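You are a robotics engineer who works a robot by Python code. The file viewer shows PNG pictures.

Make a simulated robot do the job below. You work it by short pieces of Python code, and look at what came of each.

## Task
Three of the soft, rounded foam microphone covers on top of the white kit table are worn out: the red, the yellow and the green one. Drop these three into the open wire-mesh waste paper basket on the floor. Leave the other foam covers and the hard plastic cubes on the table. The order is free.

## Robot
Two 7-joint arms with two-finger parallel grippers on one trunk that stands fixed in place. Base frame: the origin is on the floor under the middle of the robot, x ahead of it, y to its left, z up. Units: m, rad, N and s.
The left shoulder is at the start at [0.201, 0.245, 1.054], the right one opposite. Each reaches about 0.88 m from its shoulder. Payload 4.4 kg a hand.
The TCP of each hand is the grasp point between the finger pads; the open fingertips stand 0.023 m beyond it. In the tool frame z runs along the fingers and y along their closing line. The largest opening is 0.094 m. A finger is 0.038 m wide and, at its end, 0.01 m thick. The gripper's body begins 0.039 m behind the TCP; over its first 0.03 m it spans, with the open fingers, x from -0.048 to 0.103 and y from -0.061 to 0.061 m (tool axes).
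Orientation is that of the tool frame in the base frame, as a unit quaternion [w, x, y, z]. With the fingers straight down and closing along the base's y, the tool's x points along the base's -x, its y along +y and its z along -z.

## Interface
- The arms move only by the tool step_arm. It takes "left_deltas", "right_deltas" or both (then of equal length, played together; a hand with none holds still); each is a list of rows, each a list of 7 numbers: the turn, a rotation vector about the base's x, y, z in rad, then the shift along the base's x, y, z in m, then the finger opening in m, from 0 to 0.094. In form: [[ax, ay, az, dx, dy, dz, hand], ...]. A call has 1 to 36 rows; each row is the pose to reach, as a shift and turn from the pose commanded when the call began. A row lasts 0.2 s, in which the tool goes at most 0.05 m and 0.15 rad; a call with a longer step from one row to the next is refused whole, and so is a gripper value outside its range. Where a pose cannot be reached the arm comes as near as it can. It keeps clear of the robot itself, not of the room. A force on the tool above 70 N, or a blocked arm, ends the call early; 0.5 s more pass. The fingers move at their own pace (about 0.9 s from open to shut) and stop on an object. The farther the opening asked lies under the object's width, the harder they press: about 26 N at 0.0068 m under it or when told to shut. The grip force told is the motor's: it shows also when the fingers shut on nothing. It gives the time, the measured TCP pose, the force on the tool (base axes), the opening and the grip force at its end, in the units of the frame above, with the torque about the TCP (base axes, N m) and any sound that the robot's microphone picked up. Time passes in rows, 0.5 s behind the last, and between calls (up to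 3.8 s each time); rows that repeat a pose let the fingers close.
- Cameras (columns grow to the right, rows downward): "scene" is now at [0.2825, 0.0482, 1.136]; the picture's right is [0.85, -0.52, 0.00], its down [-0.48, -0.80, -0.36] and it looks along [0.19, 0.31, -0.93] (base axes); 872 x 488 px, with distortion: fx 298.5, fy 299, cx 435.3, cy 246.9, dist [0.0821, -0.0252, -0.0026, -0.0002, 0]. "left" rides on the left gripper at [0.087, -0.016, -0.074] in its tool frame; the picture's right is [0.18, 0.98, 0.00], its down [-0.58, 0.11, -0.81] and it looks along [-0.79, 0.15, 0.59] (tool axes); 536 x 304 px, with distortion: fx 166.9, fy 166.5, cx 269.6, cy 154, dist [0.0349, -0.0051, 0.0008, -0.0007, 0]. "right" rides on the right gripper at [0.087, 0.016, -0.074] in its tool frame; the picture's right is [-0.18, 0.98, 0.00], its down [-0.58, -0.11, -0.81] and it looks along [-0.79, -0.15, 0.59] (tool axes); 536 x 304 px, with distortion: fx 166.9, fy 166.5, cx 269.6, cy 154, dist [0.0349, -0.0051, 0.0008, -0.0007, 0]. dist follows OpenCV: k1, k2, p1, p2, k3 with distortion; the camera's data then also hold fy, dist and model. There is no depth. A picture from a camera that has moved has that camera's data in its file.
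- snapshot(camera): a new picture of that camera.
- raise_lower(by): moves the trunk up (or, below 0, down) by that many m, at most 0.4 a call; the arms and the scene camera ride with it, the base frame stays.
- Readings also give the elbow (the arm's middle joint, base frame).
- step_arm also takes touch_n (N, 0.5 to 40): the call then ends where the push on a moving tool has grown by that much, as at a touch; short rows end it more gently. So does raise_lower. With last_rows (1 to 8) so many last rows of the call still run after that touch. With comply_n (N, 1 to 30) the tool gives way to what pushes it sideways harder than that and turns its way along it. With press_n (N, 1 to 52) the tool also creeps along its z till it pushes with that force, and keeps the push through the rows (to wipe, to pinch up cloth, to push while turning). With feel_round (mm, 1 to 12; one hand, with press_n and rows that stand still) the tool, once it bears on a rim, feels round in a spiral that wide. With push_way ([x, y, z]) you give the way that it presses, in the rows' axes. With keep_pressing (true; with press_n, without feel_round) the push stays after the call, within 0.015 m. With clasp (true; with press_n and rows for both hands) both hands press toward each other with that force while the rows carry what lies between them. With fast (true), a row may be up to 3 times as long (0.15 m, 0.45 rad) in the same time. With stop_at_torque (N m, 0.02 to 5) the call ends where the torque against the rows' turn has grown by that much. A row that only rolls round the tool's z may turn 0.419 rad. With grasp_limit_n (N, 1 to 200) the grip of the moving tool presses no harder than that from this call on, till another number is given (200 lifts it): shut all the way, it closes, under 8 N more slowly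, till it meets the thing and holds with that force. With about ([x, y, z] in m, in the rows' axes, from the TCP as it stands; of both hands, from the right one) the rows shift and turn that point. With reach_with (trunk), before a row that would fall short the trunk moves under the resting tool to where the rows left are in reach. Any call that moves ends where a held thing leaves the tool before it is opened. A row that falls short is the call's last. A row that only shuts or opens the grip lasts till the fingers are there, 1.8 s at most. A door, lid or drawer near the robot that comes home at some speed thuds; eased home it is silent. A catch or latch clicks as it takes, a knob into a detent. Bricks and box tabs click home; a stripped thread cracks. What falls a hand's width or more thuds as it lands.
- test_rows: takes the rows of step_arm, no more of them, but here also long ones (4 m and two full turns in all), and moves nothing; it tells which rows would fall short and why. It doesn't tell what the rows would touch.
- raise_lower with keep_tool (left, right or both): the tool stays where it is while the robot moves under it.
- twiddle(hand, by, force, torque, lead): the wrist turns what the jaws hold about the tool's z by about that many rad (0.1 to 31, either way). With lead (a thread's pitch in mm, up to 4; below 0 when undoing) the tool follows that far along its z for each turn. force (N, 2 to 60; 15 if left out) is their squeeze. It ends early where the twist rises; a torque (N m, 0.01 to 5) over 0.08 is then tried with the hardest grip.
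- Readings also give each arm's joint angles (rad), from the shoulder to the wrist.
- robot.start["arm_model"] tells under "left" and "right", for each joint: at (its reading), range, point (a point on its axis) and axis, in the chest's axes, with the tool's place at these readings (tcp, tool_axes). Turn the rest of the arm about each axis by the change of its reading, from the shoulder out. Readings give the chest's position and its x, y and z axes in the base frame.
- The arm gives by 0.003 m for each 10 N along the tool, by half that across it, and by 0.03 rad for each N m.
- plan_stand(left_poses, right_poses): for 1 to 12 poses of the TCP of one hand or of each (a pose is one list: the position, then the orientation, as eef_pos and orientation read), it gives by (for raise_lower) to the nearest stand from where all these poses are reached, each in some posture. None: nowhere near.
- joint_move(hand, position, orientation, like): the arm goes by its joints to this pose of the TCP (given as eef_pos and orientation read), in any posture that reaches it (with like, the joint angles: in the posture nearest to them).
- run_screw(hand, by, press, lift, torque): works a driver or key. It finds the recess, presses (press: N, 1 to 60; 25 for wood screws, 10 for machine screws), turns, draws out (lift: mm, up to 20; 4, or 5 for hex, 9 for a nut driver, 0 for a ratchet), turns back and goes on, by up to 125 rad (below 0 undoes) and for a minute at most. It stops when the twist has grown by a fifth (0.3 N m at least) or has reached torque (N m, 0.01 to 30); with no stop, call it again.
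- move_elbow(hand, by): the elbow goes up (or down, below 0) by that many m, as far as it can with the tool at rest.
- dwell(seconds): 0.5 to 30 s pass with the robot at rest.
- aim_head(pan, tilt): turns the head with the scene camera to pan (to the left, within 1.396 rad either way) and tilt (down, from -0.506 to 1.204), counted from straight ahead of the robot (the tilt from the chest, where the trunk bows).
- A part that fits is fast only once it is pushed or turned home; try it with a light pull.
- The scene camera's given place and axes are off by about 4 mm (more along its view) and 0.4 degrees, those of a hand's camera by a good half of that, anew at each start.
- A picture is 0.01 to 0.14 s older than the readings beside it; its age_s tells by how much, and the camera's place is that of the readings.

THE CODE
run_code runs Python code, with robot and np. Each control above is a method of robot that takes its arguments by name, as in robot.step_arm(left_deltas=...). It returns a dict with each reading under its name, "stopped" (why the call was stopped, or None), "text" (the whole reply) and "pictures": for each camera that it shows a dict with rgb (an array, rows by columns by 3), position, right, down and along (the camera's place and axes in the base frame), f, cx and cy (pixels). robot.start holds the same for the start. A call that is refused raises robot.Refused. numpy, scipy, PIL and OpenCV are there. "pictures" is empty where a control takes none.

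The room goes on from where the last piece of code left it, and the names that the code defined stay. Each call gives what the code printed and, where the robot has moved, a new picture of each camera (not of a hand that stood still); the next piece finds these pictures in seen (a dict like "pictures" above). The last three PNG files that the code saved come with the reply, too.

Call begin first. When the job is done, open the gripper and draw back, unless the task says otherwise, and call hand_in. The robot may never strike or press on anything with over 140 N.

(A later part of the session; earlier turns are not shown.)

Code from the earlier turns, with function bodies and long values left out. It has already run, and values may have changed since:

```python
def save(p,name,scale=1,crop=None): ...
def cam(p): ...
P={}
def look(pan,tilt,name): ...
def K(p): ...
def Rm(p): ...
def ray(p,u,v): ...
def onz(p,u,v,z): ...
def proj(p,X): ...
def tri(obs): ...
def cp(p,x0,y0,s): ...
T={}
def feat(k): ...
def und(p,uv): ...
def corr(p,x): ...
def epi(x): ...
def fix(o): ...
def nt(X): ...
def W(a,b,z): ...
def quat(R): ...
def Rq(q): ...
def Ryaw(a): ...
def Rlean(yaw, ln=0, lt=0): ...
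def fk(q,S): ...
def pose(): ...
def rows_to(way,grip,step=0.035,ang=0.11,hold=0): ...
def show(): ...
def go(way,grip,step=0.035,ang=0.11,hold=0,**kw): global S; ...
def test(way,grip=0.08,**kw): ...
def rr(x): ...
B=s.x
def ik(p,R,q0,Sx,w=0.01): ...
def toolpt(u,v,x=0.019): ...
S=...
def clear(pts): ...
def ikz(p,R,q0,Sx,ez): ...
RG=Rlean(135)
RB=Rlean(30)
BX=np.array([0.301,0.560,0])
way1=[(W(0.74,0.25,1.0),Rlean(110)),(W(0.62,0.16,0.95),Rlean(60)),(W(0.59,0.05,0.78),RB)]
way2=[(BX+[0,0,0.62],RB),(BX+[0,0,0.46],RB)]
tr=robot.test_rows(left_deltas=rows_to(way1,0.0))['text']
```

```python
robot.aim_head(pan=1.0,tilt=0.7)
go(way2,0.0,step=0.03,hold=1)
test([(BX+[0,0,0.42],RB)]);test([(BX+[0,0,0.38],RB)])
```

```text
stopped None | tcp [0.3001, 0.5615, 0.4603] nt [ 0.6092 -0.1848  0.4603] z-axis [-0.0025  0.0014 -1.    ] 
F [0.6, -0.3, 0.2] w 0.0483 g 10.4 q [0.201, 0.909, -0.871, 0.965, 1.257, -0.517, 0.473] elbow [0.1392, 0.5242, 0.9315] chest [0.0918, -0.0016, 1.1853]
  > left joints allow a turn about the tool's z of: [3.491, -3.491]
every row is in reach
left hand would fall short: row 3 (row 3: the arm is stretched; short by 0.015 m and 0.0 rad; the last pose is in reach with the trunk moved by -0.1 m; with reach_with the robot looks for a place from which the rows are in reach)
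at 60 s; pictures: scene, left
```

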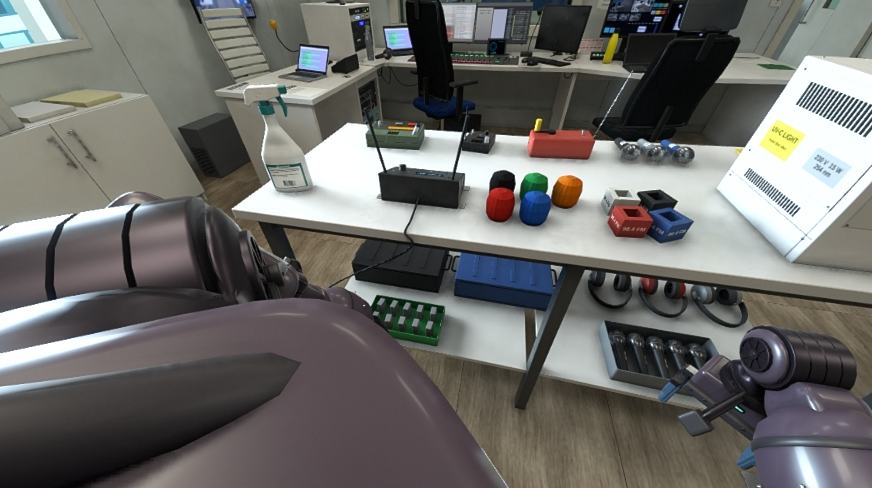

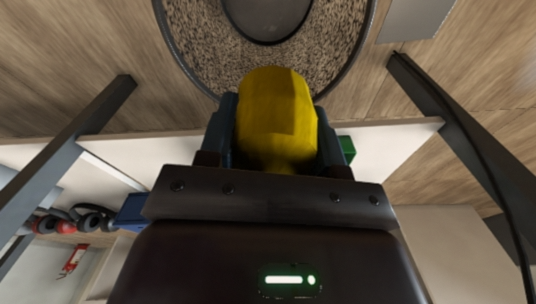

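```python
def rimcheck(p,L):
    pts=np.array([onz(p,u,v,B[2]) for u,v in L])
    A=np.c_[2*pts[:,:2],np.ones(len(pts))];s=np.linalg.lstsq(A,(pts[:,:2]**2).sum(1),rcond=None)[0]
    print('rim',s[:2],np.sqrt(s[2]+s[0]**2+s[1]**2))
rimcheck(seen['left'],[(156,3),(165,36),(186,71),(215,98),(318,98),(348,66),(366,30),(372,3)])
robot.aim_head(pan=0.6,tilt=0.85)
S=robot.raise_lower(by=-0.07);show()
test([(BX+[0,0,0.345],RB)])
```

```text
rim [0.3043 0.5581] 0.12785025001946343
stopped None | tcp [0.3019, 0.5615, 0.3909] nt [ 0.6105 -0.1836  0.3909] z-axis [ 0.0019  0.0005 -1.    ] 
F [0.5, -0.4, -0.6] w 0.0483 g 10.5 q [0.14, 0.827, -0.415, 1.068, 1.038, -0.614, 0.386] elbow [0.1201, 0.508, 0.8437] chest [0.1463, -0.0001, 1.1155]
every row is in reach
at 63 s; pictures: scene, right, left
```

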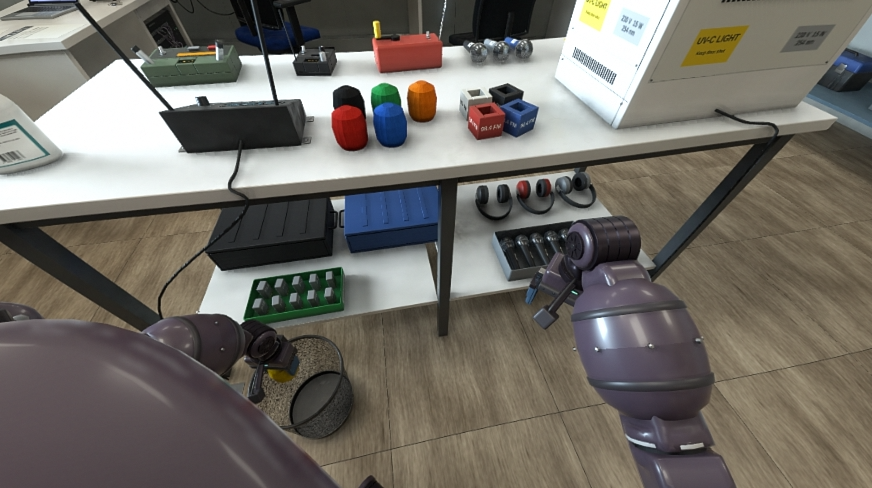

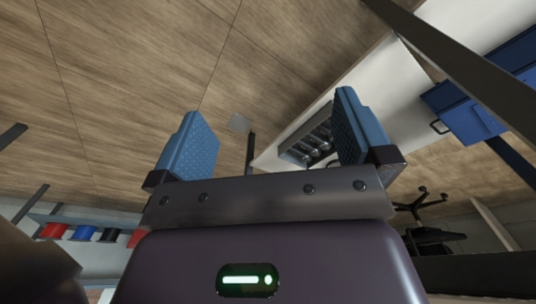

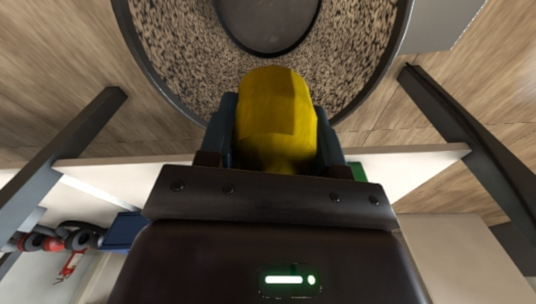

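```python
BX=np.array([0.302,0.559,0])
go([(BX+[0,0,0.345],RB)],0.0,step=0.015,hold=1)
go([(None,None)],0.094,hold=6)
S=robot.dwell(seconds=1.0);show()
```

```text
stopped None | tcp [0.3008, 0.5596, 0.3445] nt [ 0.6084 -0.183   0.3445] z-axis [ 0.0005 -0.0019 -1.    ] 
F [0.5, 0.7, 0.3] w 0.0483 g 10.0 q [0.262, 0.712, -0.431, 0.784, 1.15, -0.546, 0.166] elbow [0.1555, 0.4729, 0.8079] chest [0.1465, -0.0001, 1.1153]
  > left joints allow a turn about the tool's z of: [3.142, -4.189]
stopped None | tcp [0.3009, 0.5598, 0.3446] nt [ 0.6086 -0.1831  0.3446] z-axis [ 0.0005 -0.0019 -1.    ] 
F [-0.2, 0.7, -0.5] w 0.094 g 0.1 q [0.262, 0.712, -0.431, 0.785, 1.15, -0.546, 0.166] elbow [0.1521, 0.4718, 0.809] chest [0.1466, -0.0001, 1.1152]
  > left joints allow a turn about the tool's z of: [3.142, -4.189]
stopped None | tcp [0.3009, 0.5597, 0.3445] nt [ 0.6085 -0.183   0.3445] z-axis [ 0.0005 -0.0019 -1.    ] 
F [0.0, 0.3, -0.1] w 0.094 g 0.1 q [0.262, 0.712, -0.431, 0.785, 1.15, -0.546, 0.166] elbow [0.153, 0.4732, 0.8083] chest [0.1466, -0.0001, 1.1152]
at 67 s; pictures: scene, left
```

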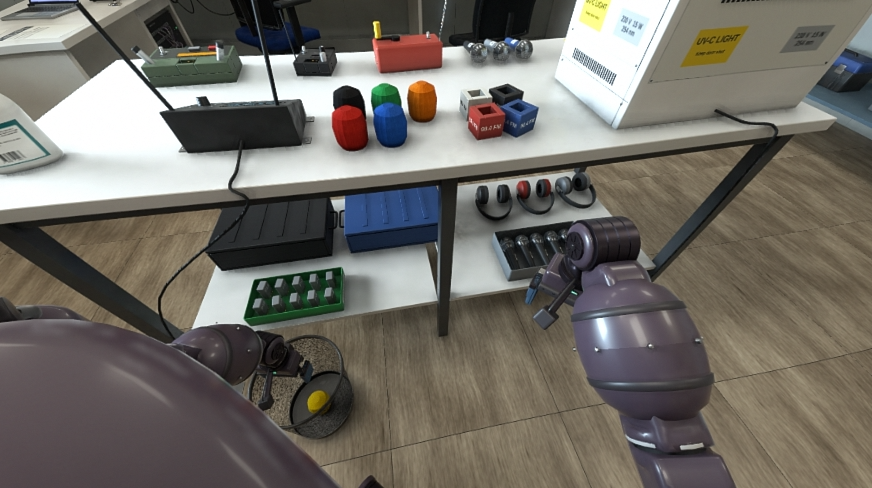

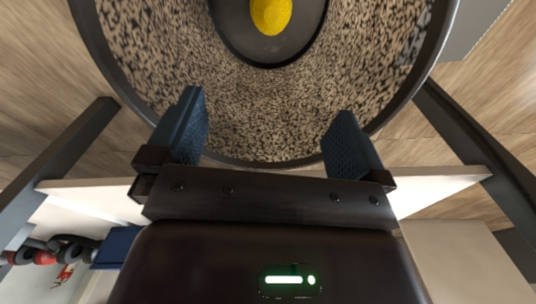

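```python
qn=np.array([1.4,1,-0.6,0.7,1,-1.6,2.3])
for z in(0.908,1.02):
  for ez in(1.05,1.12,1.2):
    q,er=ikz(T['green']*[1,1,0]+[0,0,z],RG,qn,S,ez);pts=fk(q,S)[2]
    print(z,q.round(2),round(er,3),'elbow',nt(pts[3]).round(2),'clr',round(clear(pts),3))
back1=[(BX+[0,0,0.6],RB),(W(0.59,0.05,0.78),RB)]
back2=[(W(0.62,0.16,0.95),Rlean(60)),(W(0.74,0.25,1.0),Rlean(105)),(W(0.87,0.27,1.0),Rlean(125))]
test(back1+back2+[(W(0.967,0.184,1.0),RG),(W(0.967,0.184,0.908),RG)],step=0.06,ang=0.3)
robot.aim_head(pan=0.7,tilt=0.5)
go(back1,0.094,step=0.035)
```

```text
0.908 [ 1.47  1.06 -0.54  0.69  1.11 -1.67  2.2 ] 0.0 elbow [0.67 0.   1.05] clr 0.056
0.908 [ 1.74  1.2  -1.44  0.7   1.8  -1.41  2.23] 0.0 elbow [ 0.68 -0.    1.12] clr 0.048
0.908 [ 2.1   1.08 -2.55  0.69  2.68 -1.17  2.04] 0.0 elbow [0.67 0.05 1.18] clr 0.073
1.02 [ 1.58  0.92  0.09  0.68  0.44 -1.99  2.03] 0.0 elbow [0.67 0.05 1.07] clr 0.075
1.02 [ 1.69  1.16 -0.75  0.68  1.26 -1.78  2.22] 0.0 elbow [0.68 0.   1.12] clr 0.06
1.02 [ 2.07  1.24 -1.85  0.69  2.04 -1.49  2.19] 0.0 elbow [0.67 0.   1.2 ] clr 0.083
every row is in reach
stopped None | tcp [0.4507, 0.3802, 0.7781] nt [0.5875 0.0499 0.7781] z-axis [ 0.0009  0.0044 -1.    ] 
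F [0.5, -0.3, -0.1] w 0.094 g 0.0 q [0.199, 1.339, -0.145, 2.29, 1.101, -1.431, 1.316] elbow [0.1935, 0.603, 0.9999] chest [0.1456, 0.0013, 1.1165]
  > left joints allow a turn about the tool's z of: [4.538, -2.094]
at 72 s; pictures: scene, left
```

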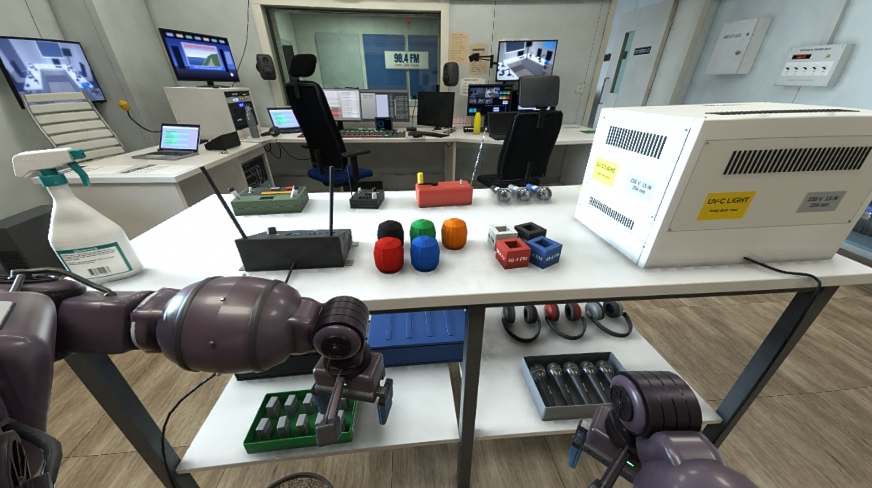

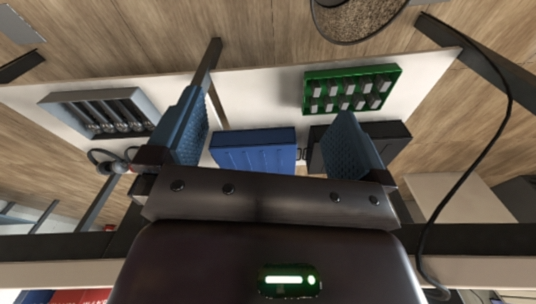

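```python
go(back2,0.084,step=0.03,hold=1)
pts=fk(S['left_joint angles'],S)[2];print(nt(pts[3]),clear(pts))
test([(W(0.967,0.184,1.0),RG),(W(0.967,0.184,0.908),RG)])
```

```text
stopped None | tcp [0.807, 0.4283, 1.0016] nt [0.8735 0.2678 1.0016] z-axis [ 0.0062 -0.001  -1.    ] 
F [-0.5, -0.5, 0.9] w 0.084 g 0.0 q [1.564, 1.154, -0.709, 1.124, 1.339, -1.803, 2.452] elbow [0.4729, 0.4895, 1.0877] chest [0.147, -0.0003, 1.1151]
  > left joints allow a turn about the tool's z of: [5.411, -0.524]
[ 0.6794 -0.0109  1.0876] 0.10222800405902244
every row is in reach
at 77 s; pictures: scene, left
```

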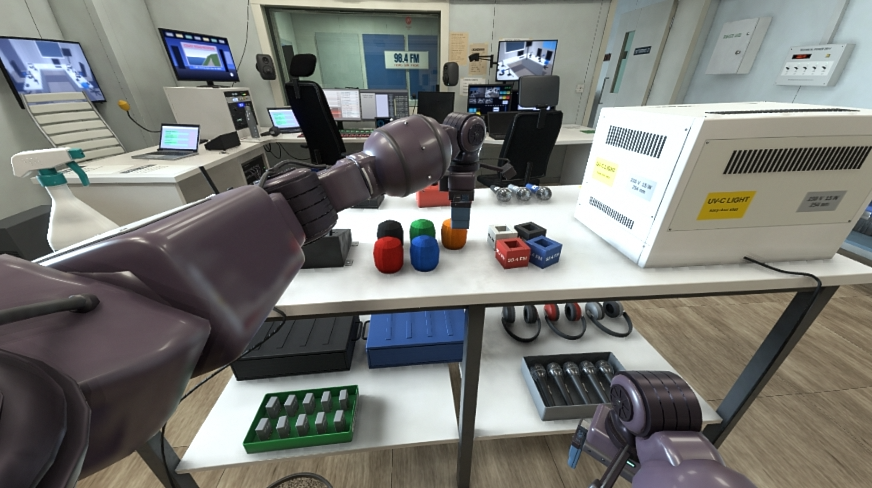

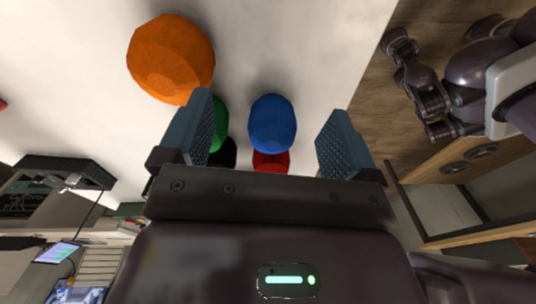

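```python
go([(W(0.967,0.184,0.995),RG)],0.084,step=0.02,hold=2)
pts=fk(S['left_joint angles'],S)[2];print(nt(pts[3]),clear(pts))
P['l6']=robot.snapshot(camera='left')['pictures']['left'];save(P['l6'],'l6.png',2)
```

```text
stopped None | tcp [0.8153, 0.5525, 0.9958] nt [0.9672 0.1858 0.9958] z-axis [-0.0031 -0.0074 -1.    ] 
F [-0.1, -0.5, -0.3] w 0.084 g 0.1 q [1.641, 1.147, -0.744, 0.689, 1.272, -1.747, 2.232] elbow [0.4797, 0.4779, 1.1056] chest [0.145, -0.0001, 1.1178]
  > left joints allow a turn about the tool's z of: [5.236, -0.698]
[ 0.6783 -0.0002  1.1092] 0.056322971641268274
at 79 s; pictures: scene, left, l6.png
```

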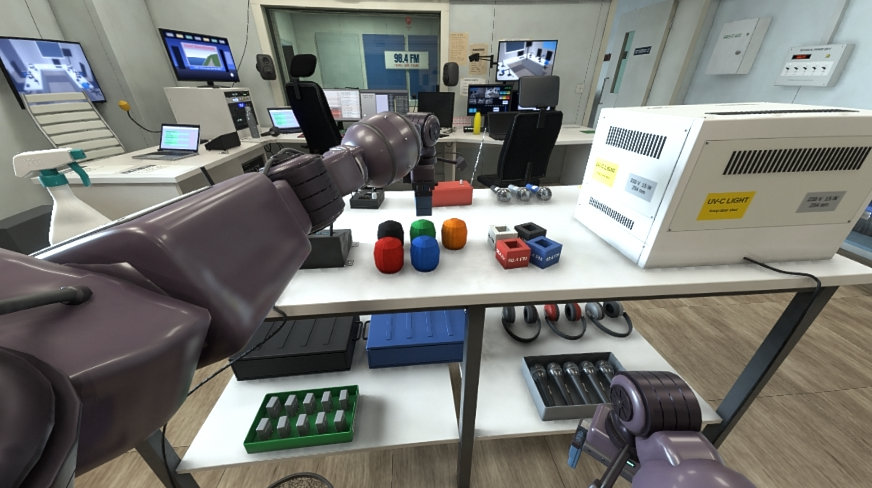

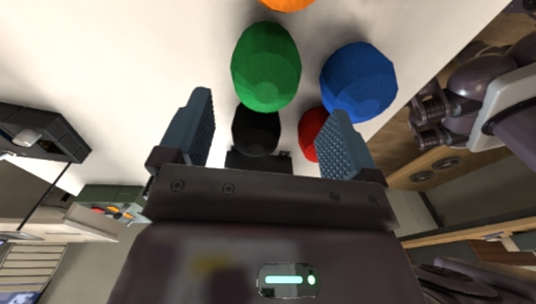

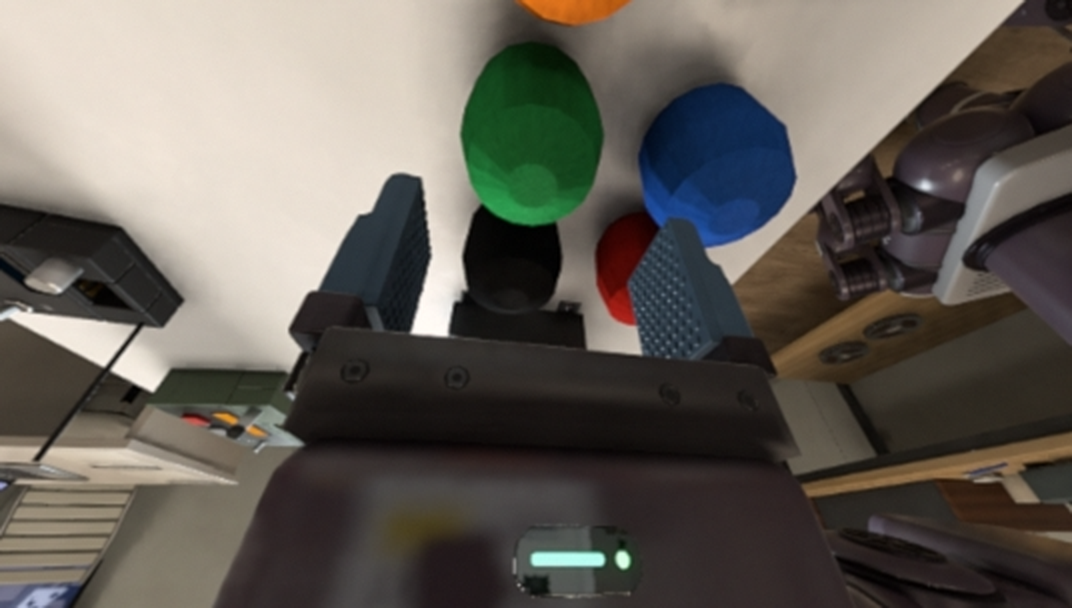

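```python
l6=cp(P['l6'],0,0,2)
G=nt(onz(*l6(532,185),0.937));print(G,nt(onz(*l6(715,212),0.937)))
gn=float(np.clip(G[0]+0.001,0.964,0.974));gt=float(np.clip(G[1]-0.002,0.18,0.188));print(gn,gt)
go([(W(gn,gt,0.97),RG)],0.084,step=0.015,hold=1)
go([(W(gn,gt,0.909),RG)],0.084,step=0.01,touch_n=4)
pts=fk(S['left_joint angles'],S)[2];print(nt(pts[3]),clear(pts))
P['l7']=robot.snapshot(camera='left')['pictures']['left'];save(P['l7'],'l7.png',2)
```

```text
[0.9688 0.186  0.937 ] [0.8804 0.1871 0.937 ]
0.9697999693925189 0.1839867546592493
stopped None | tcp [0.816, 0.5549, 0.9683] nt [0.9694 0.1846 0.9683] z-axis [ 0. -0. -1.] 
F [-0.6, 0.3, 0.5] w 0.084 g 0.0 q [1.595, 1.134, -0.737, 0.689, 1.264, -1.7, 2.229] elbow [0.48, 0.4799, 1.093] chest [0.1451, 0.0001, 1.1178]
  > left joints allow a turn about the tool's z of: [5.236, -0.698]
stopped None | tcp [0.816, 0.5552, 0.9098] nt [0.9696 0.1844 0.9098] z-axis [-0.0014  0.0071 -1.    ] 
F [-0.5, 0.4, 0.7] w 0.084 g 0.1 q [1.513, 1.094, -0.721, 0.67, 1.253, -1.614, 2.211] elbow [0.4798, 0.4784, 1.0659] chest [0.1451, -0.0, 1.1178]
  > left joints allow a turn about the tool's z of: [5.236, -0.698]
[ 0.6749 -0.0004  1.0665] 0.0550473207305555
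at 83 s; pictures: scene, left, l7.png
```

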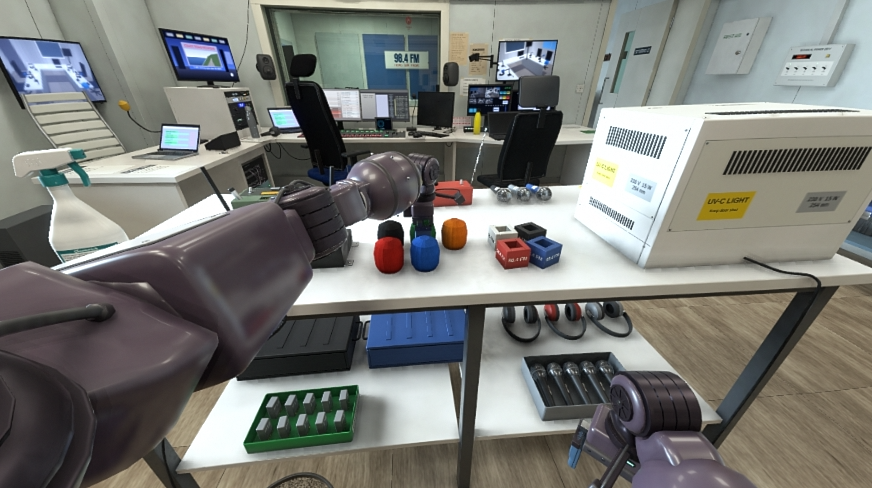

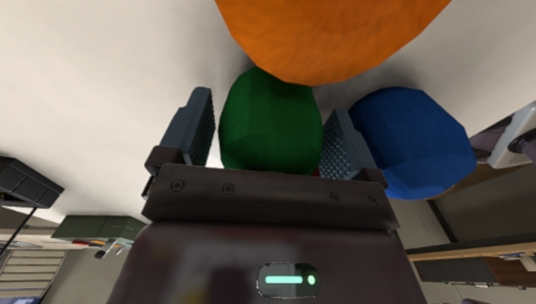

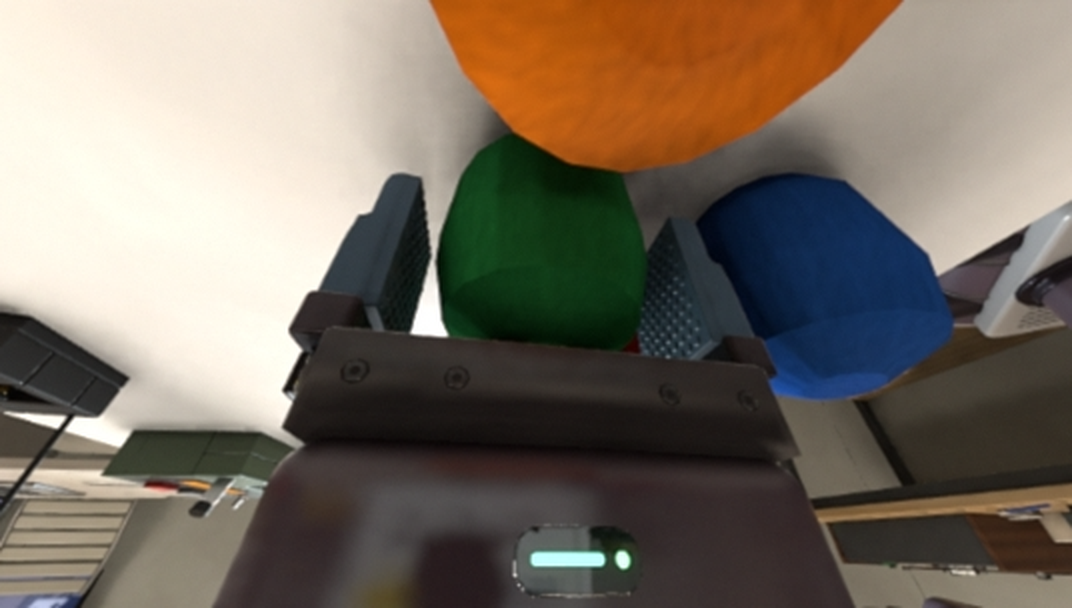

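```python
go([(None,None)],0.0,hold=5,grasp_limit_n=10)
if 0.035<S['left_gripper_width']<0.08:
    go([(W(gn,gt,1.02),RG)],0.0,step=0.012,hold=1)
save(robot.snapshot(camera='scene')['pictures']['scene'],'s.png',4,(350,165,570,295))
```

```text
stopped None | tcp [0.8158, 0.555, 0.91] nt [0.9693 0.1844 0.91  ] z-axis [-0.0014  0.0071 -1.    ] 
F [0.4, 0.2, -0.3] w 0.0569 g 7.4 q [1.511, 1.096, -0.719, 0.674, 1.251, -1.614, 2.215] elbow [0.4803, 0.4761, 1.0619] chest [0.1451, -0.0, 1.1178]
  > left joints allow a turn about the tool's z of: [5.236, -0.698]
stopped None | tcp [0.8144, 0.556, 1.0181] nt [0.969  0.1827 1.0181] z-axis [ 0.0034  0.0029 -1.    ] 
F [0.3, -0.2, 0.0] w 0.0542 g 8.3 q [1.682, 1.166, -0.749, 0.689, 1.265, -1.777, 2.224] elbow [0.479, 0.4839, 1.1185] chest [0.1473, 0.0009, 1.1149]
  > left joints allow a turn about the tool's z of: [5.236, -0.698]
at 88 s; pictures: scene, left, s.png
```

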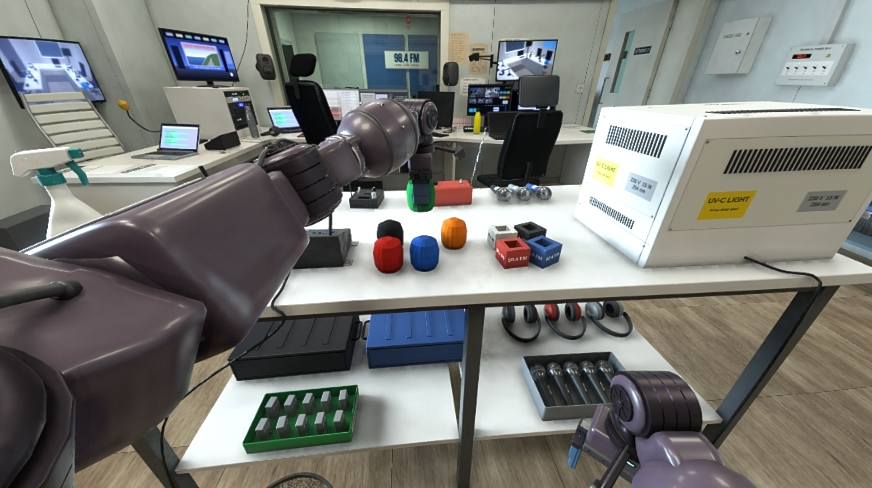

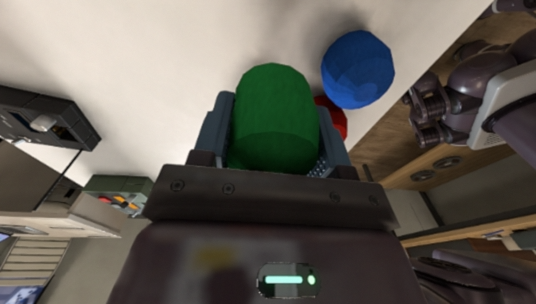

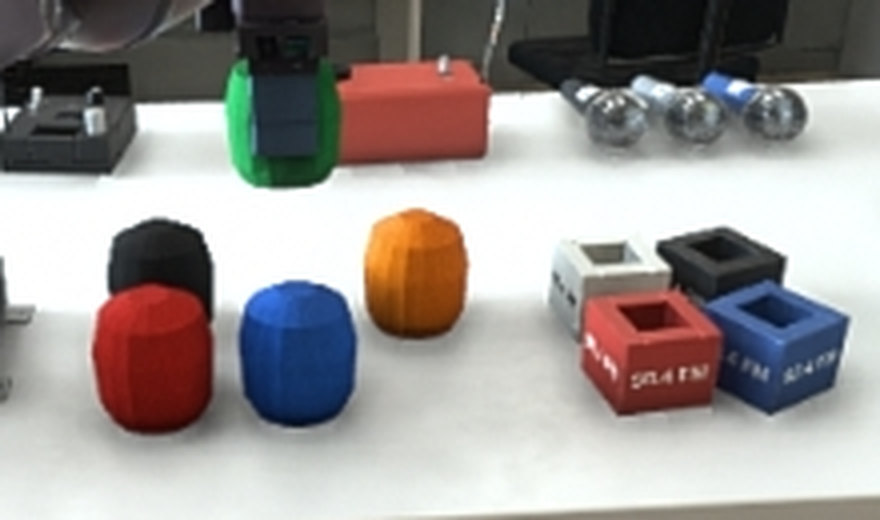

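```python
way1=[(W(0.87,0.27,1.02),Rlean(125)),(W(0.74,0.25,1.0),Rlean(105)),(W(0.62,0.16,0.95),Rlean(60)),(W(0.59,0.05,0.78),RB)]
way2=[(BX+[0,0,0.6],RB),(BX+[0,0,0.345],RB)]
tr=robot.test_rows(left_deltas=rows_to(way1,0.0,step=0.03))['text'];print(tr)
if 'every row' in tr:
    go(way1,0.0,step=0.03,hold=1)
    robot.aim_head(pan=0.6,tilt=0.85)
    tr=robot.test_rows(left_deltas=rows_to(way2,0.0,step=0.03))['text'];print(tr)
    if 'every row' in tr and not S['stopped']: go(way2,0.0,step=0.03,hold=2)
```

```text
every row is in reach
stopped None | tcp [0.4523, 0.3814, 0.7823] nt [0.5895 0.0501 0.7823] z-axis [-0.0049  0.0028 -1.    ] 
F [0.1, 0.7, 0.6] w 0.0542 g 8.0 q [0.592, 1.689, -0.719, 2.314, 1.197, -1.073, 1.499] elbow [0.2624, 0.6114, 1.1186] chest [0.147, 0.0008, 1.1164]
  > left joints allow a turn about the tool's z of: [4.538, -2.094]
every row is in reach
stopped None | tcp [0.302, 0.5584, 0.3445] nt [ 0.6084 -0.1813  0.3445] z-axis [-0.001   0.0039 -1.    ] 
F [-0.3, 0.2, 0.6] w 0.0542 g 8.0 q [0.459, 0.892, -1.18, 0.799, 1.658, -0.272, 0.302] elbow [0.2158, 0.5066, 0.8405] chest [0.1467, 0.0006, 1.1168]
  > left joints allow a turn about the tool's z of: [3.316, -3.491]
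at 100 s; pictures: scene, left
```

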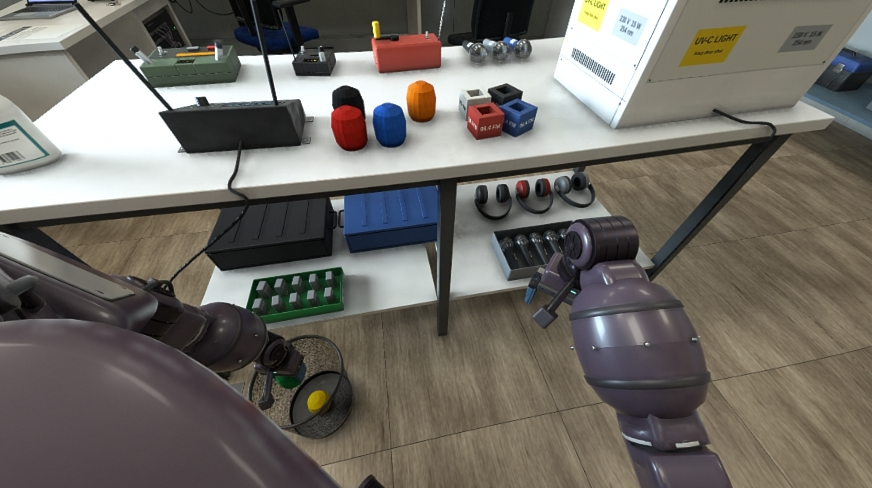

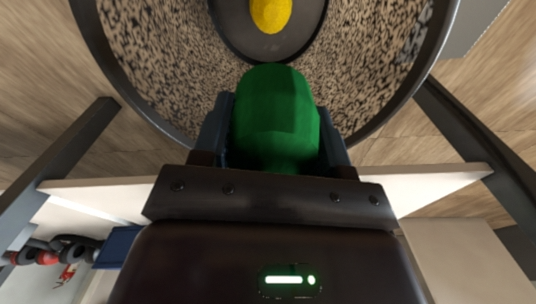

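```python
go([(BX+[0.0,-0.03,0.335],RB)],0.0,step=0.015,hold=2)
go([(None,None)],0.094,hold=6)
S=robot.dwell(seconds=1.0)
save(robot.snapshot(camera='left')['pictures']['left'],'l.png',1)
go([(BX+[0,0,0.6],RB),(W(0.59,0.05,0.72),RB)],0.094)
```

```text
stopped None | tcp [0.3026, 0.5289, 0.3341] nt [ 0.588  -0.16    0.3341] z-axis [ 0.0054 -0.0048 -1.    ] 
F [-0.4, 0.3, -0.7] w 0.0542 g 7.9 q [0.501, 0.876, -1.293, 0.827, 1.553, -0.22, 0.496] elbow [0.2237, 0.4987, 0.8327] chest [0.1466, 0.0006, 1.1169]
  > left joints allow a turn about the tool's z of: [3.491, -2.443]
stopped None | tcp [0.3026, 0.5289, 0.3341] nt [ 0.588  -0.16    0.3341] z-axis [ 0.0054 -0.0048 -1.    ] 
F [-0.2, -0.2, 0.5] w 0.0942 g 0.0 q [0.501, 0.876, -1.293, 0.827, 1.553, -0.22, 0.496] elbow [0.2237, 0.4987, 0.8327] chest [0.1465, 0.0006, 1.1169]
  > left joints allow a turn about the tool's z of: [3.491, -2.443]
stopped None | tcp [0.4543, 0.3814, 0.7198] nt [0.5909 0.0515 0.7198] z-axis [-0.0044  0.0009 -1.    ] 
F [0.3, 0.1, 0.5] w 0.0942 g 0.0 q [0.606, 1.555, -0.824, 2.204, 1.068, -1.054, 1.485] elbow [0.2677, 0.6102, 1.0651] chest [0.1462, 0.0003, 1.1155]
  > left joints allow a turn about the tool's z of: [4.538, -2.443]
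at 108 s; pictures: scene, left, l.png
```

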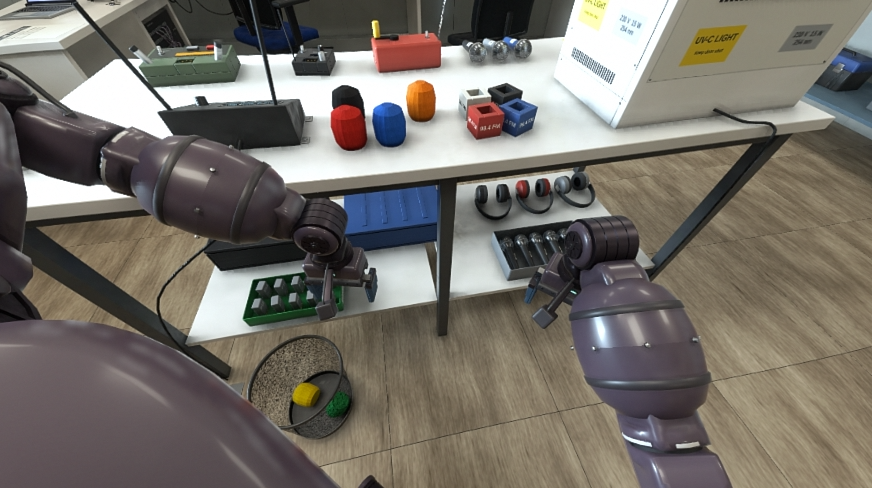

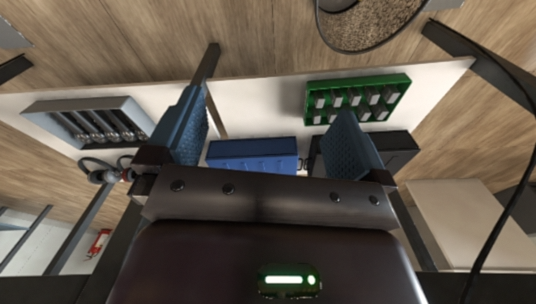

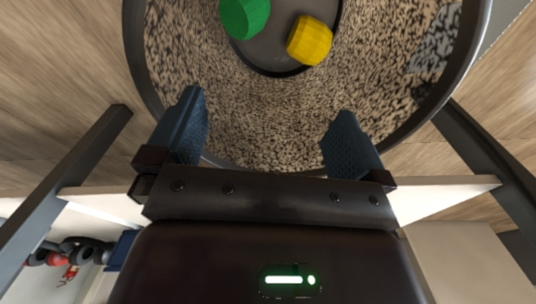

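```python
S=robot.raise_lower(by=0.11);show()
robot.aim_head(pan=0.7,tilt=0.5)
qn=np.array([1.0,1,-0.5,0.7,1,-1.6,2.3])
for lt in(0,-8):
 for z in(0.908,1.02):
  for ez in(1.0,1.06,1.12,1.2):
    q,er=ikz(T['red']*[1,1,0]+[0,0,z],Rlean(135,0,lt),qn,S,ez);pts=fk(q,S)[2]
    print(lt,z,q.round(2),round(er,3),'elbow',nt(pts[3]).round(2),'clr',round(clear(pts),3))
```

```text
stopped None | tcp [0.4541, 0.3832, 0.8285] nt [0.5921 0.0501 0.8285] z-axis [-0.0033 -0.003  -1.    ] 
F [0.0, 0.3, -0.5] w 0.0942 g 0.0 q [0.41, 1.253, -0.731, 1.972, 1.103, -1.293, 1.264] elbow [0.1915, 0.5879, 1.099] chest [0.0654, -0.0004, 1.2251]
0 0.908 [ 0.9   0.53  0.51  0.88  0.07 -1.79  1.9 ] 0.0 elbow [ 0.55 -0.01  1.02] clr 0.051
0 0.908 [ 0.85  0.81 -0.14  0.88  0.77 -1.66  2.19] 0.0 elbow [ 0.58 -0.09  1.06] clr 0.035
0 0.908 [ 0.95  1.02 -0.72  0.88  1.27 -1.45  2.32] 0.0 elbow [ 0.6  -0.11  1.12] clr 0.026
0 0.908 [ 1.26  1.14 -1.52  0.89  1.84 -1.17  2.33] 0.0 elbow [ 0.62 -0.1   1.2 ] clr 0.024
0 1.02 [ 0.93  0.72  0.24  1.01  0.41 -1.99  2.07] 0.0 elbow [ 0.58 -0.05  1.07] clr 0.053
0 1.02 [ 0.93  0.72  0.24  1.01  0.41 -1.99  2.07] 0.0 elbow [ 0.58 -0.05  1.07] clr 0.053
0 1.02 [ 0.94  0.98 -0.29  1.01  0.99 -1.8   2.3 ] 0.0 elbow [ 0.6  -0.11  1.12] clr 0.049
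0 1.02 [ 1.14  1.2  -0.94  1.02  1.49 -1.53  2.4 ] 0.0 elbow [ 0.62 -0.14  1.2 ] clr 0.056
-8 0.908 [ 0.94  0.51  0.49  0.82 -0.08 -1.81  1.9 ] 0.0 elbow [0.55 0.   1.03] clr 0.067
-8 0.908 [ 0.89  0.76 -0.11  0.82  0.58 -1.74  2.16] 0.0 elbow [ 0.58 -0.06  1.06] clr 0.052
-8 0.908 [ 1.    0.97 -0.74  0.82  1.16 -1.55  2.33] 0.0 elbow [ 0.6  -0.09  1.12] clr 0.043
-8 0.908 [ 1.31  1.08 -1.59  0.83  1.78 -1.26  2.36] 0.0 elbow [ 0.62 -0.08  1.2 ] clr 0.041
-8 1.02 [ 0.96  0.8   0.01  0.96  0.51 -1.99  2.15] 0.0 elbow [ 0.59 -0.06  1.09] clr 0.064
-8 1.02 [ 0.96  0.8   0.01  0.96  0.51 -1.99  2.15] 0.0 elbow [ 0.59 -0.06  1.09] clr 0.064
-8 1.02 [ 0.99  0.94 -0.29  0.96  0.84 -1.89  2.28] 0.0 elbow [ 0.6  -0.09  1.12] clr 0.061
-8 1.02 [ 1.19  1.16 -0.98  0.97  1.4  -1.63  2.4 ] 0.0 elbow [ 0.62 -0.11  1.2 ] clr 0.067
at 112 s; pictures: scene, right, left
```

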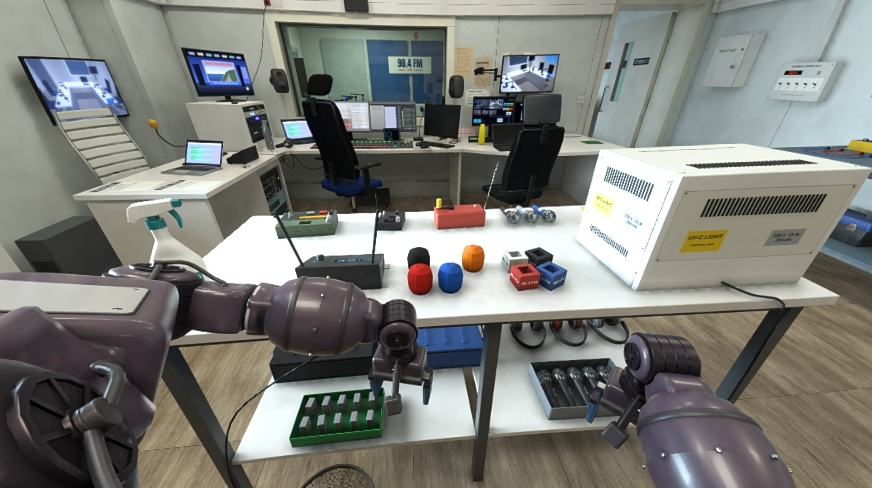

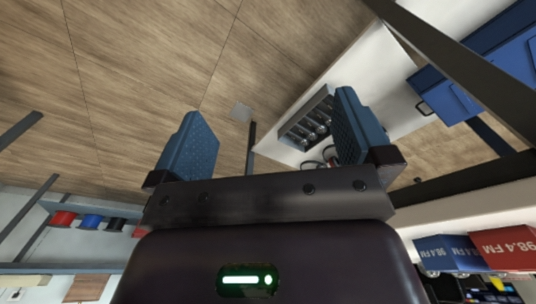

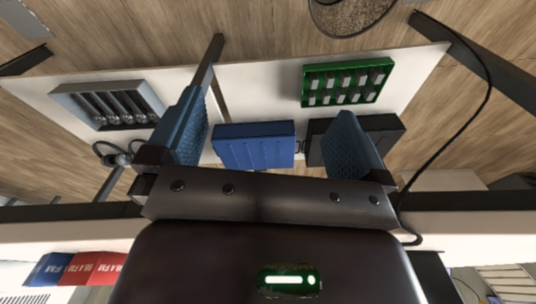

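```python
S=robot.raise_lower(by=0.02);show()
RR=Rlean(135,0,-6)
way=[(W(0.62,0.16,0.96),Rlean(60)),(W(0.76,0.18,1.0),Rlean(112)),(W(0.86,0.15,0.995),RR)]
test(way+[(W(0.872,0.101,0.995),RR),(W(0.872,0.099,0.908),RR)],step=0.05,ang=0.2)
go(way,0.084,step=0.03,hold=1)
pts=fk(S['left_joint angles'],S)[2];print(nt(pts[3]),clear(pts))
q,er=ikz(W(0.872,0.099,0.908),RR,np.array(S['left_joint angles']),S,pts[3][2]-0.03);print(q,er,clear(fk(q,S)[2]))
```

```text
stopped None | tcp [0.4526, 0.3831, 0.8497] nt [0.5909 0.0491 0.8497] z-axis [-0.0049  0.0028 -1.    ] 
F [0.1, -0.2, -0.3] w 0.0942 g 0.1 q [0.314, 1.147, -0.593, 1.941, 1.052, -1.412, 1.197] elbow [0.1735, 0.5726, 1.0841] chest [0.0546, 0.0007, 1.244]
every row is in reach
stopped None | tcp [0.7134, 0.5028, 0.9958] nt [0.86   0.1489 0.9958] z-axis [-0.0718  0.0772 -0.9944] 
F [0.3, 0.3, -0.2] w 0.085 g 0.1 q [1.031, 0.838, -0.449, 0.817, 0.894, -1.745, 2.323] elbow [0.3802, 0.4588, 1.1387] chest [0.0547, 0.0008, 1.2441]
  > left joints allow a turn about the tool's z of: [5.411, -0.698]
[ 0.5929 -0.0535  1.1386] 0.09236310181489257
[ 0.9255  0.8358 -0.4692  0.7217  0.9147 -1.5711  2.2349] 3.2010373814172007e-07 0.047251495132751745
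at 117 s; pictures: scene, right, left
```

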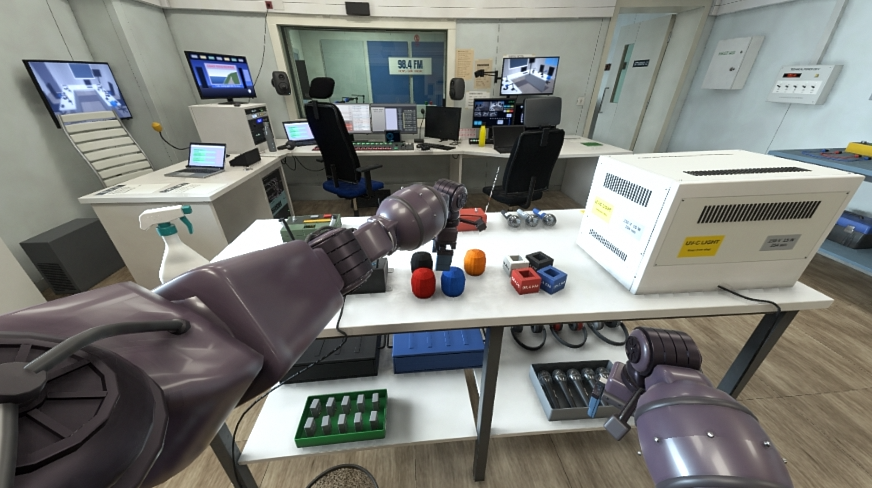

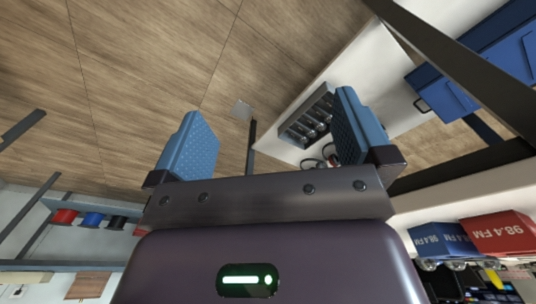

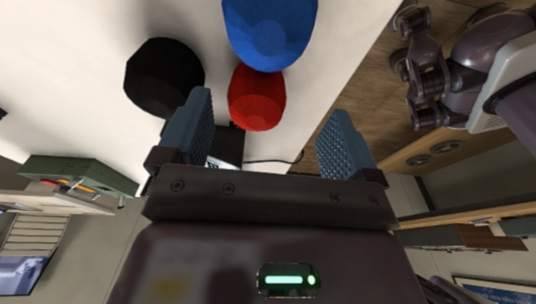

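```python
go([(W(0.873,0.101,0.99),RR)],0.084,step=0.015,hold=2)
pts=fk(S['left_joint angles'],S)[2];print(nt(pts[3]),clear(pts))
P['l8']=robot.snapshot(camera='left')['pictures']['left'];save(P['l8'],'l8.png',2)
```

```text
stopped None | tcp [0.6891, 0.5454, 0.99] nt [0.8729 0.1016 0.99  ] z-axis [-0.0777  0.0732 -0.9943] 
F [-0.2, 0.1, -0.1] w 0.085 g 0.0 q [0.962, 0.904, -0.41, 0.852, 0.916, -1.74, 2.269] elbow [0.3599, 0.4825, 1.1341] chest [0.055, 0.0007, 1.2441]
  > left joints allow a turn about the tool's z of: [5.236, -1.222]
[ 0.5949 -0.087   1.1344] 0.05212962088752396
at 118 s; pictures: scene, left, l8.png
```

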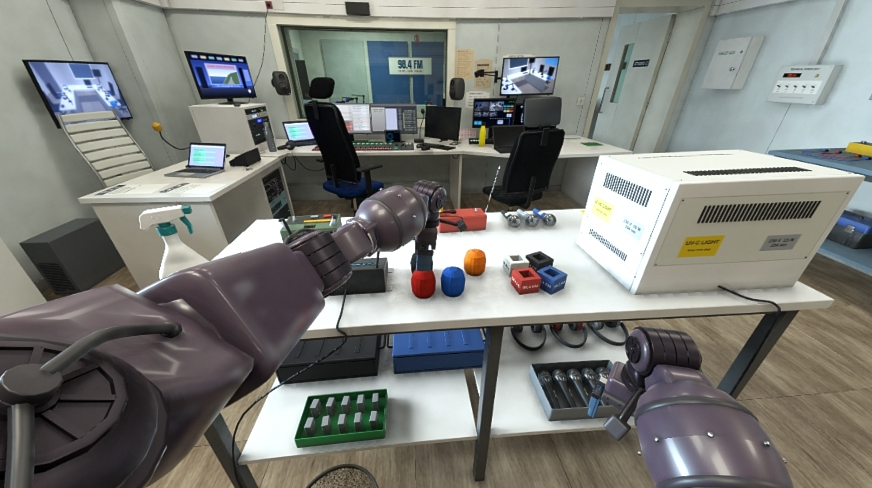

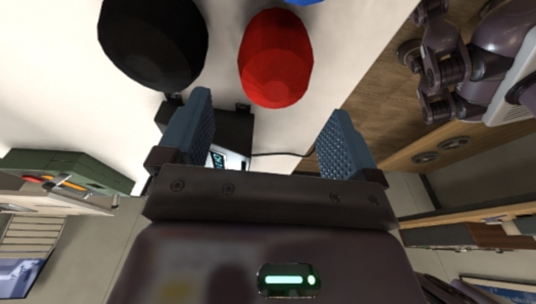

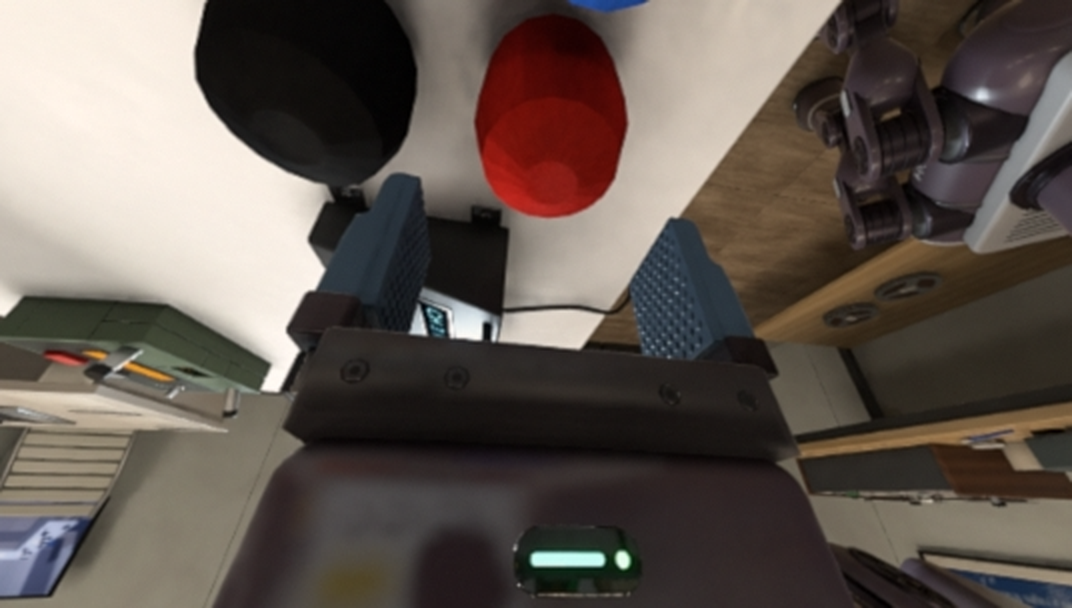

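```python
l8=cp(P['l8'],0,0,2)
G=nt(onz(*l8(553,181),0.937));print(G,nt(onz(*l8(285,135),0.937)))
rn=float(np.clip(G[0],0.867,0.876));rt=float(np.clip(G[1]-0.001,0.098,0.104));print(rn,rt)
go([(W(rn,rt,0.968),RR)],0.084,step=0.012,hold=1)
go([(W(rn,rt,0.911),RR)],0.084,step=0.01,touch_n=3.5)
pts=fk(S['left_joint angles'],S)[2];print(nt(pts[3]),clear(pts))
P['l9']=robot.snapshot(camera='left')['pictures']['left'];save(P['l9'],'l9.png',2)
```

```text
[0.8672 0.1018 0.937 ] [0.9683 0.1014 0.937 ]
0.8672283906034921 0.10080303318184912
stopped None | tcp [0.6838, 0.5428, 0.9663] nt [0.8673 0.0997 0.9663] z-axis [-0.0669  0.0733 -0.9951] 
F [-0.4, 0.1, 0.8] w 0.085 g 0.0 q [0.923, 0.906, -0.436, 0.881, 0.944, -1.693, 2.295] elbow [0.349, 0.4836, 1.1225] chest [0.0545, -0.0003, 1.245]
  > left joints allow a turn about the tool's z of: [5.236, -0.698]
stopped None | tcp [0.6849, 0.5414, 0.913] nt [0.8671 0.1015 0.913 ] z-axis [-0.0771  0.075  -0.9942] 
F [0.5, -0.3, 0.9] w 0.085 g 0.0 q [0.918, 0.836, -0.456, 0.754, 0.906, -1.593, 2.253] elbow [0.3588, 0.4673, 1.1068] chest [0.0544, -0.0004, 1.245]
  > left joints allow a turn about the tool's z of: [5.236, -0.873]
[ 0.5828 -0.0754  1.1077] 0.052281934281646486
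at 122 s; pictures: scene, left, l9.png
```

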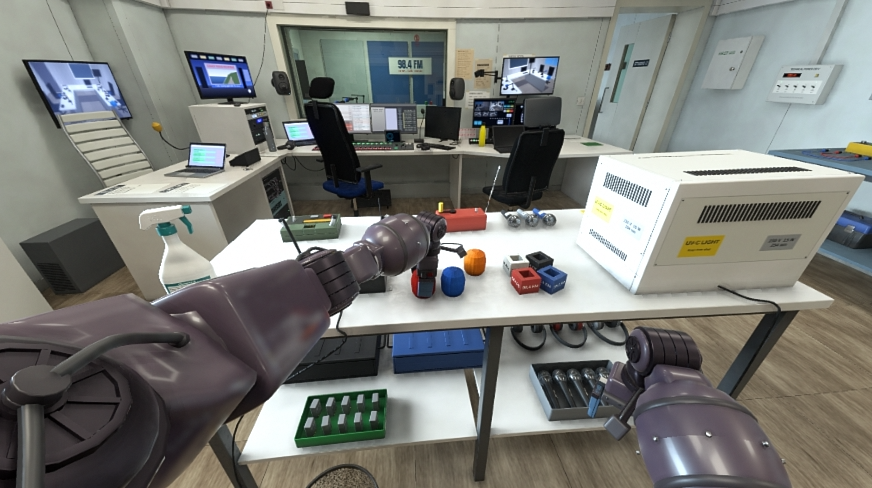

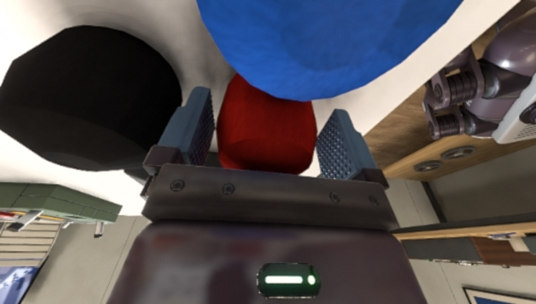

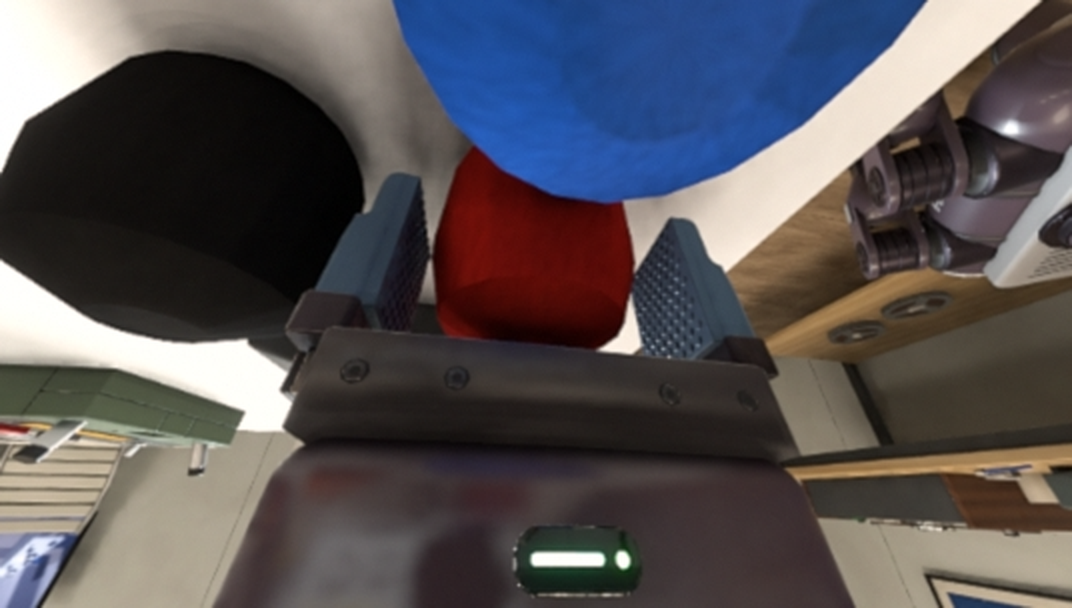

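```python
go([(W(rn+0.001,rt,0.910),RR)],0.084)
go([(None,None)],0.0,hold=5,grasp_limit_n=11)
if 0.035<S['left_gripper_width']<0.08:
    go([(W(rn,rt,1.015),RR)],0.0,step=0.012,hold=1)
pts=fk(S['left_joint angles'],S)[2];print(nt(pts[3]),clear(pts))
save(robot.snapshot(camera='scene')['pictures']['scene'],'s.png',4,(360,190,580,320))
```

```text
stopped None | tcp [0.687, 0.54, 0.9087] nt [0.8676 0.1039 0.9087] z-axis [-0.0772  0.075  -0.9942] 
F [1.1, 0.2, -0.6] w 0.085 g 0.1 q [0.92, 0.833, -0.456, 0.738, 0.902, -1.585, 2.248] elbow [0.36, 0.4658, 1.1052] chest [0.0544, -0.0003, 1.245]
  > left joints allow a turn about the tool's z of: [5.236, -0.873]
stopped None | tcp [0.6851, 0.5417, 0.9081] nt [0.8675 0.1014 0.9081] z-axis [-0.0772  0.075  -0.9942] 
F [-0.4, -0.2, -0.5] w 0.0541 g 8.9 q [0.92, 0.833, -0.456, 0.74, 0.902, -1.585, 2.248] elbow [0.36, 0.4658, 1.1052] chest [0.0542, -0.0003, 1.245]
  > left joints allow a turn about the tool's z of: [5.236, -0.873]
stopped None | tcp [0.6853, 0.5421, 1.0169] nt [0.8679 0.1013 1.0169] z-axis [-0.0705  0.0702 -0.995 ] 
F [-0.6, -0.8, -0.5] w 0.0519 g 9.1 q [0.96, 0.935, -0.393, 0.923, 0.935, -1.791, 2.304] elbow [0.3562, 0.4898, 1.143] chest [0.0541, -0.0003, 1.245]
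  > left joints allow a turn about the tool's z of: [5.411, -0.698]
[ 0.5961 -0.0965  1.142 ] 0.06428914709286304
at 128 s; pictures: scene, left, s.png
```

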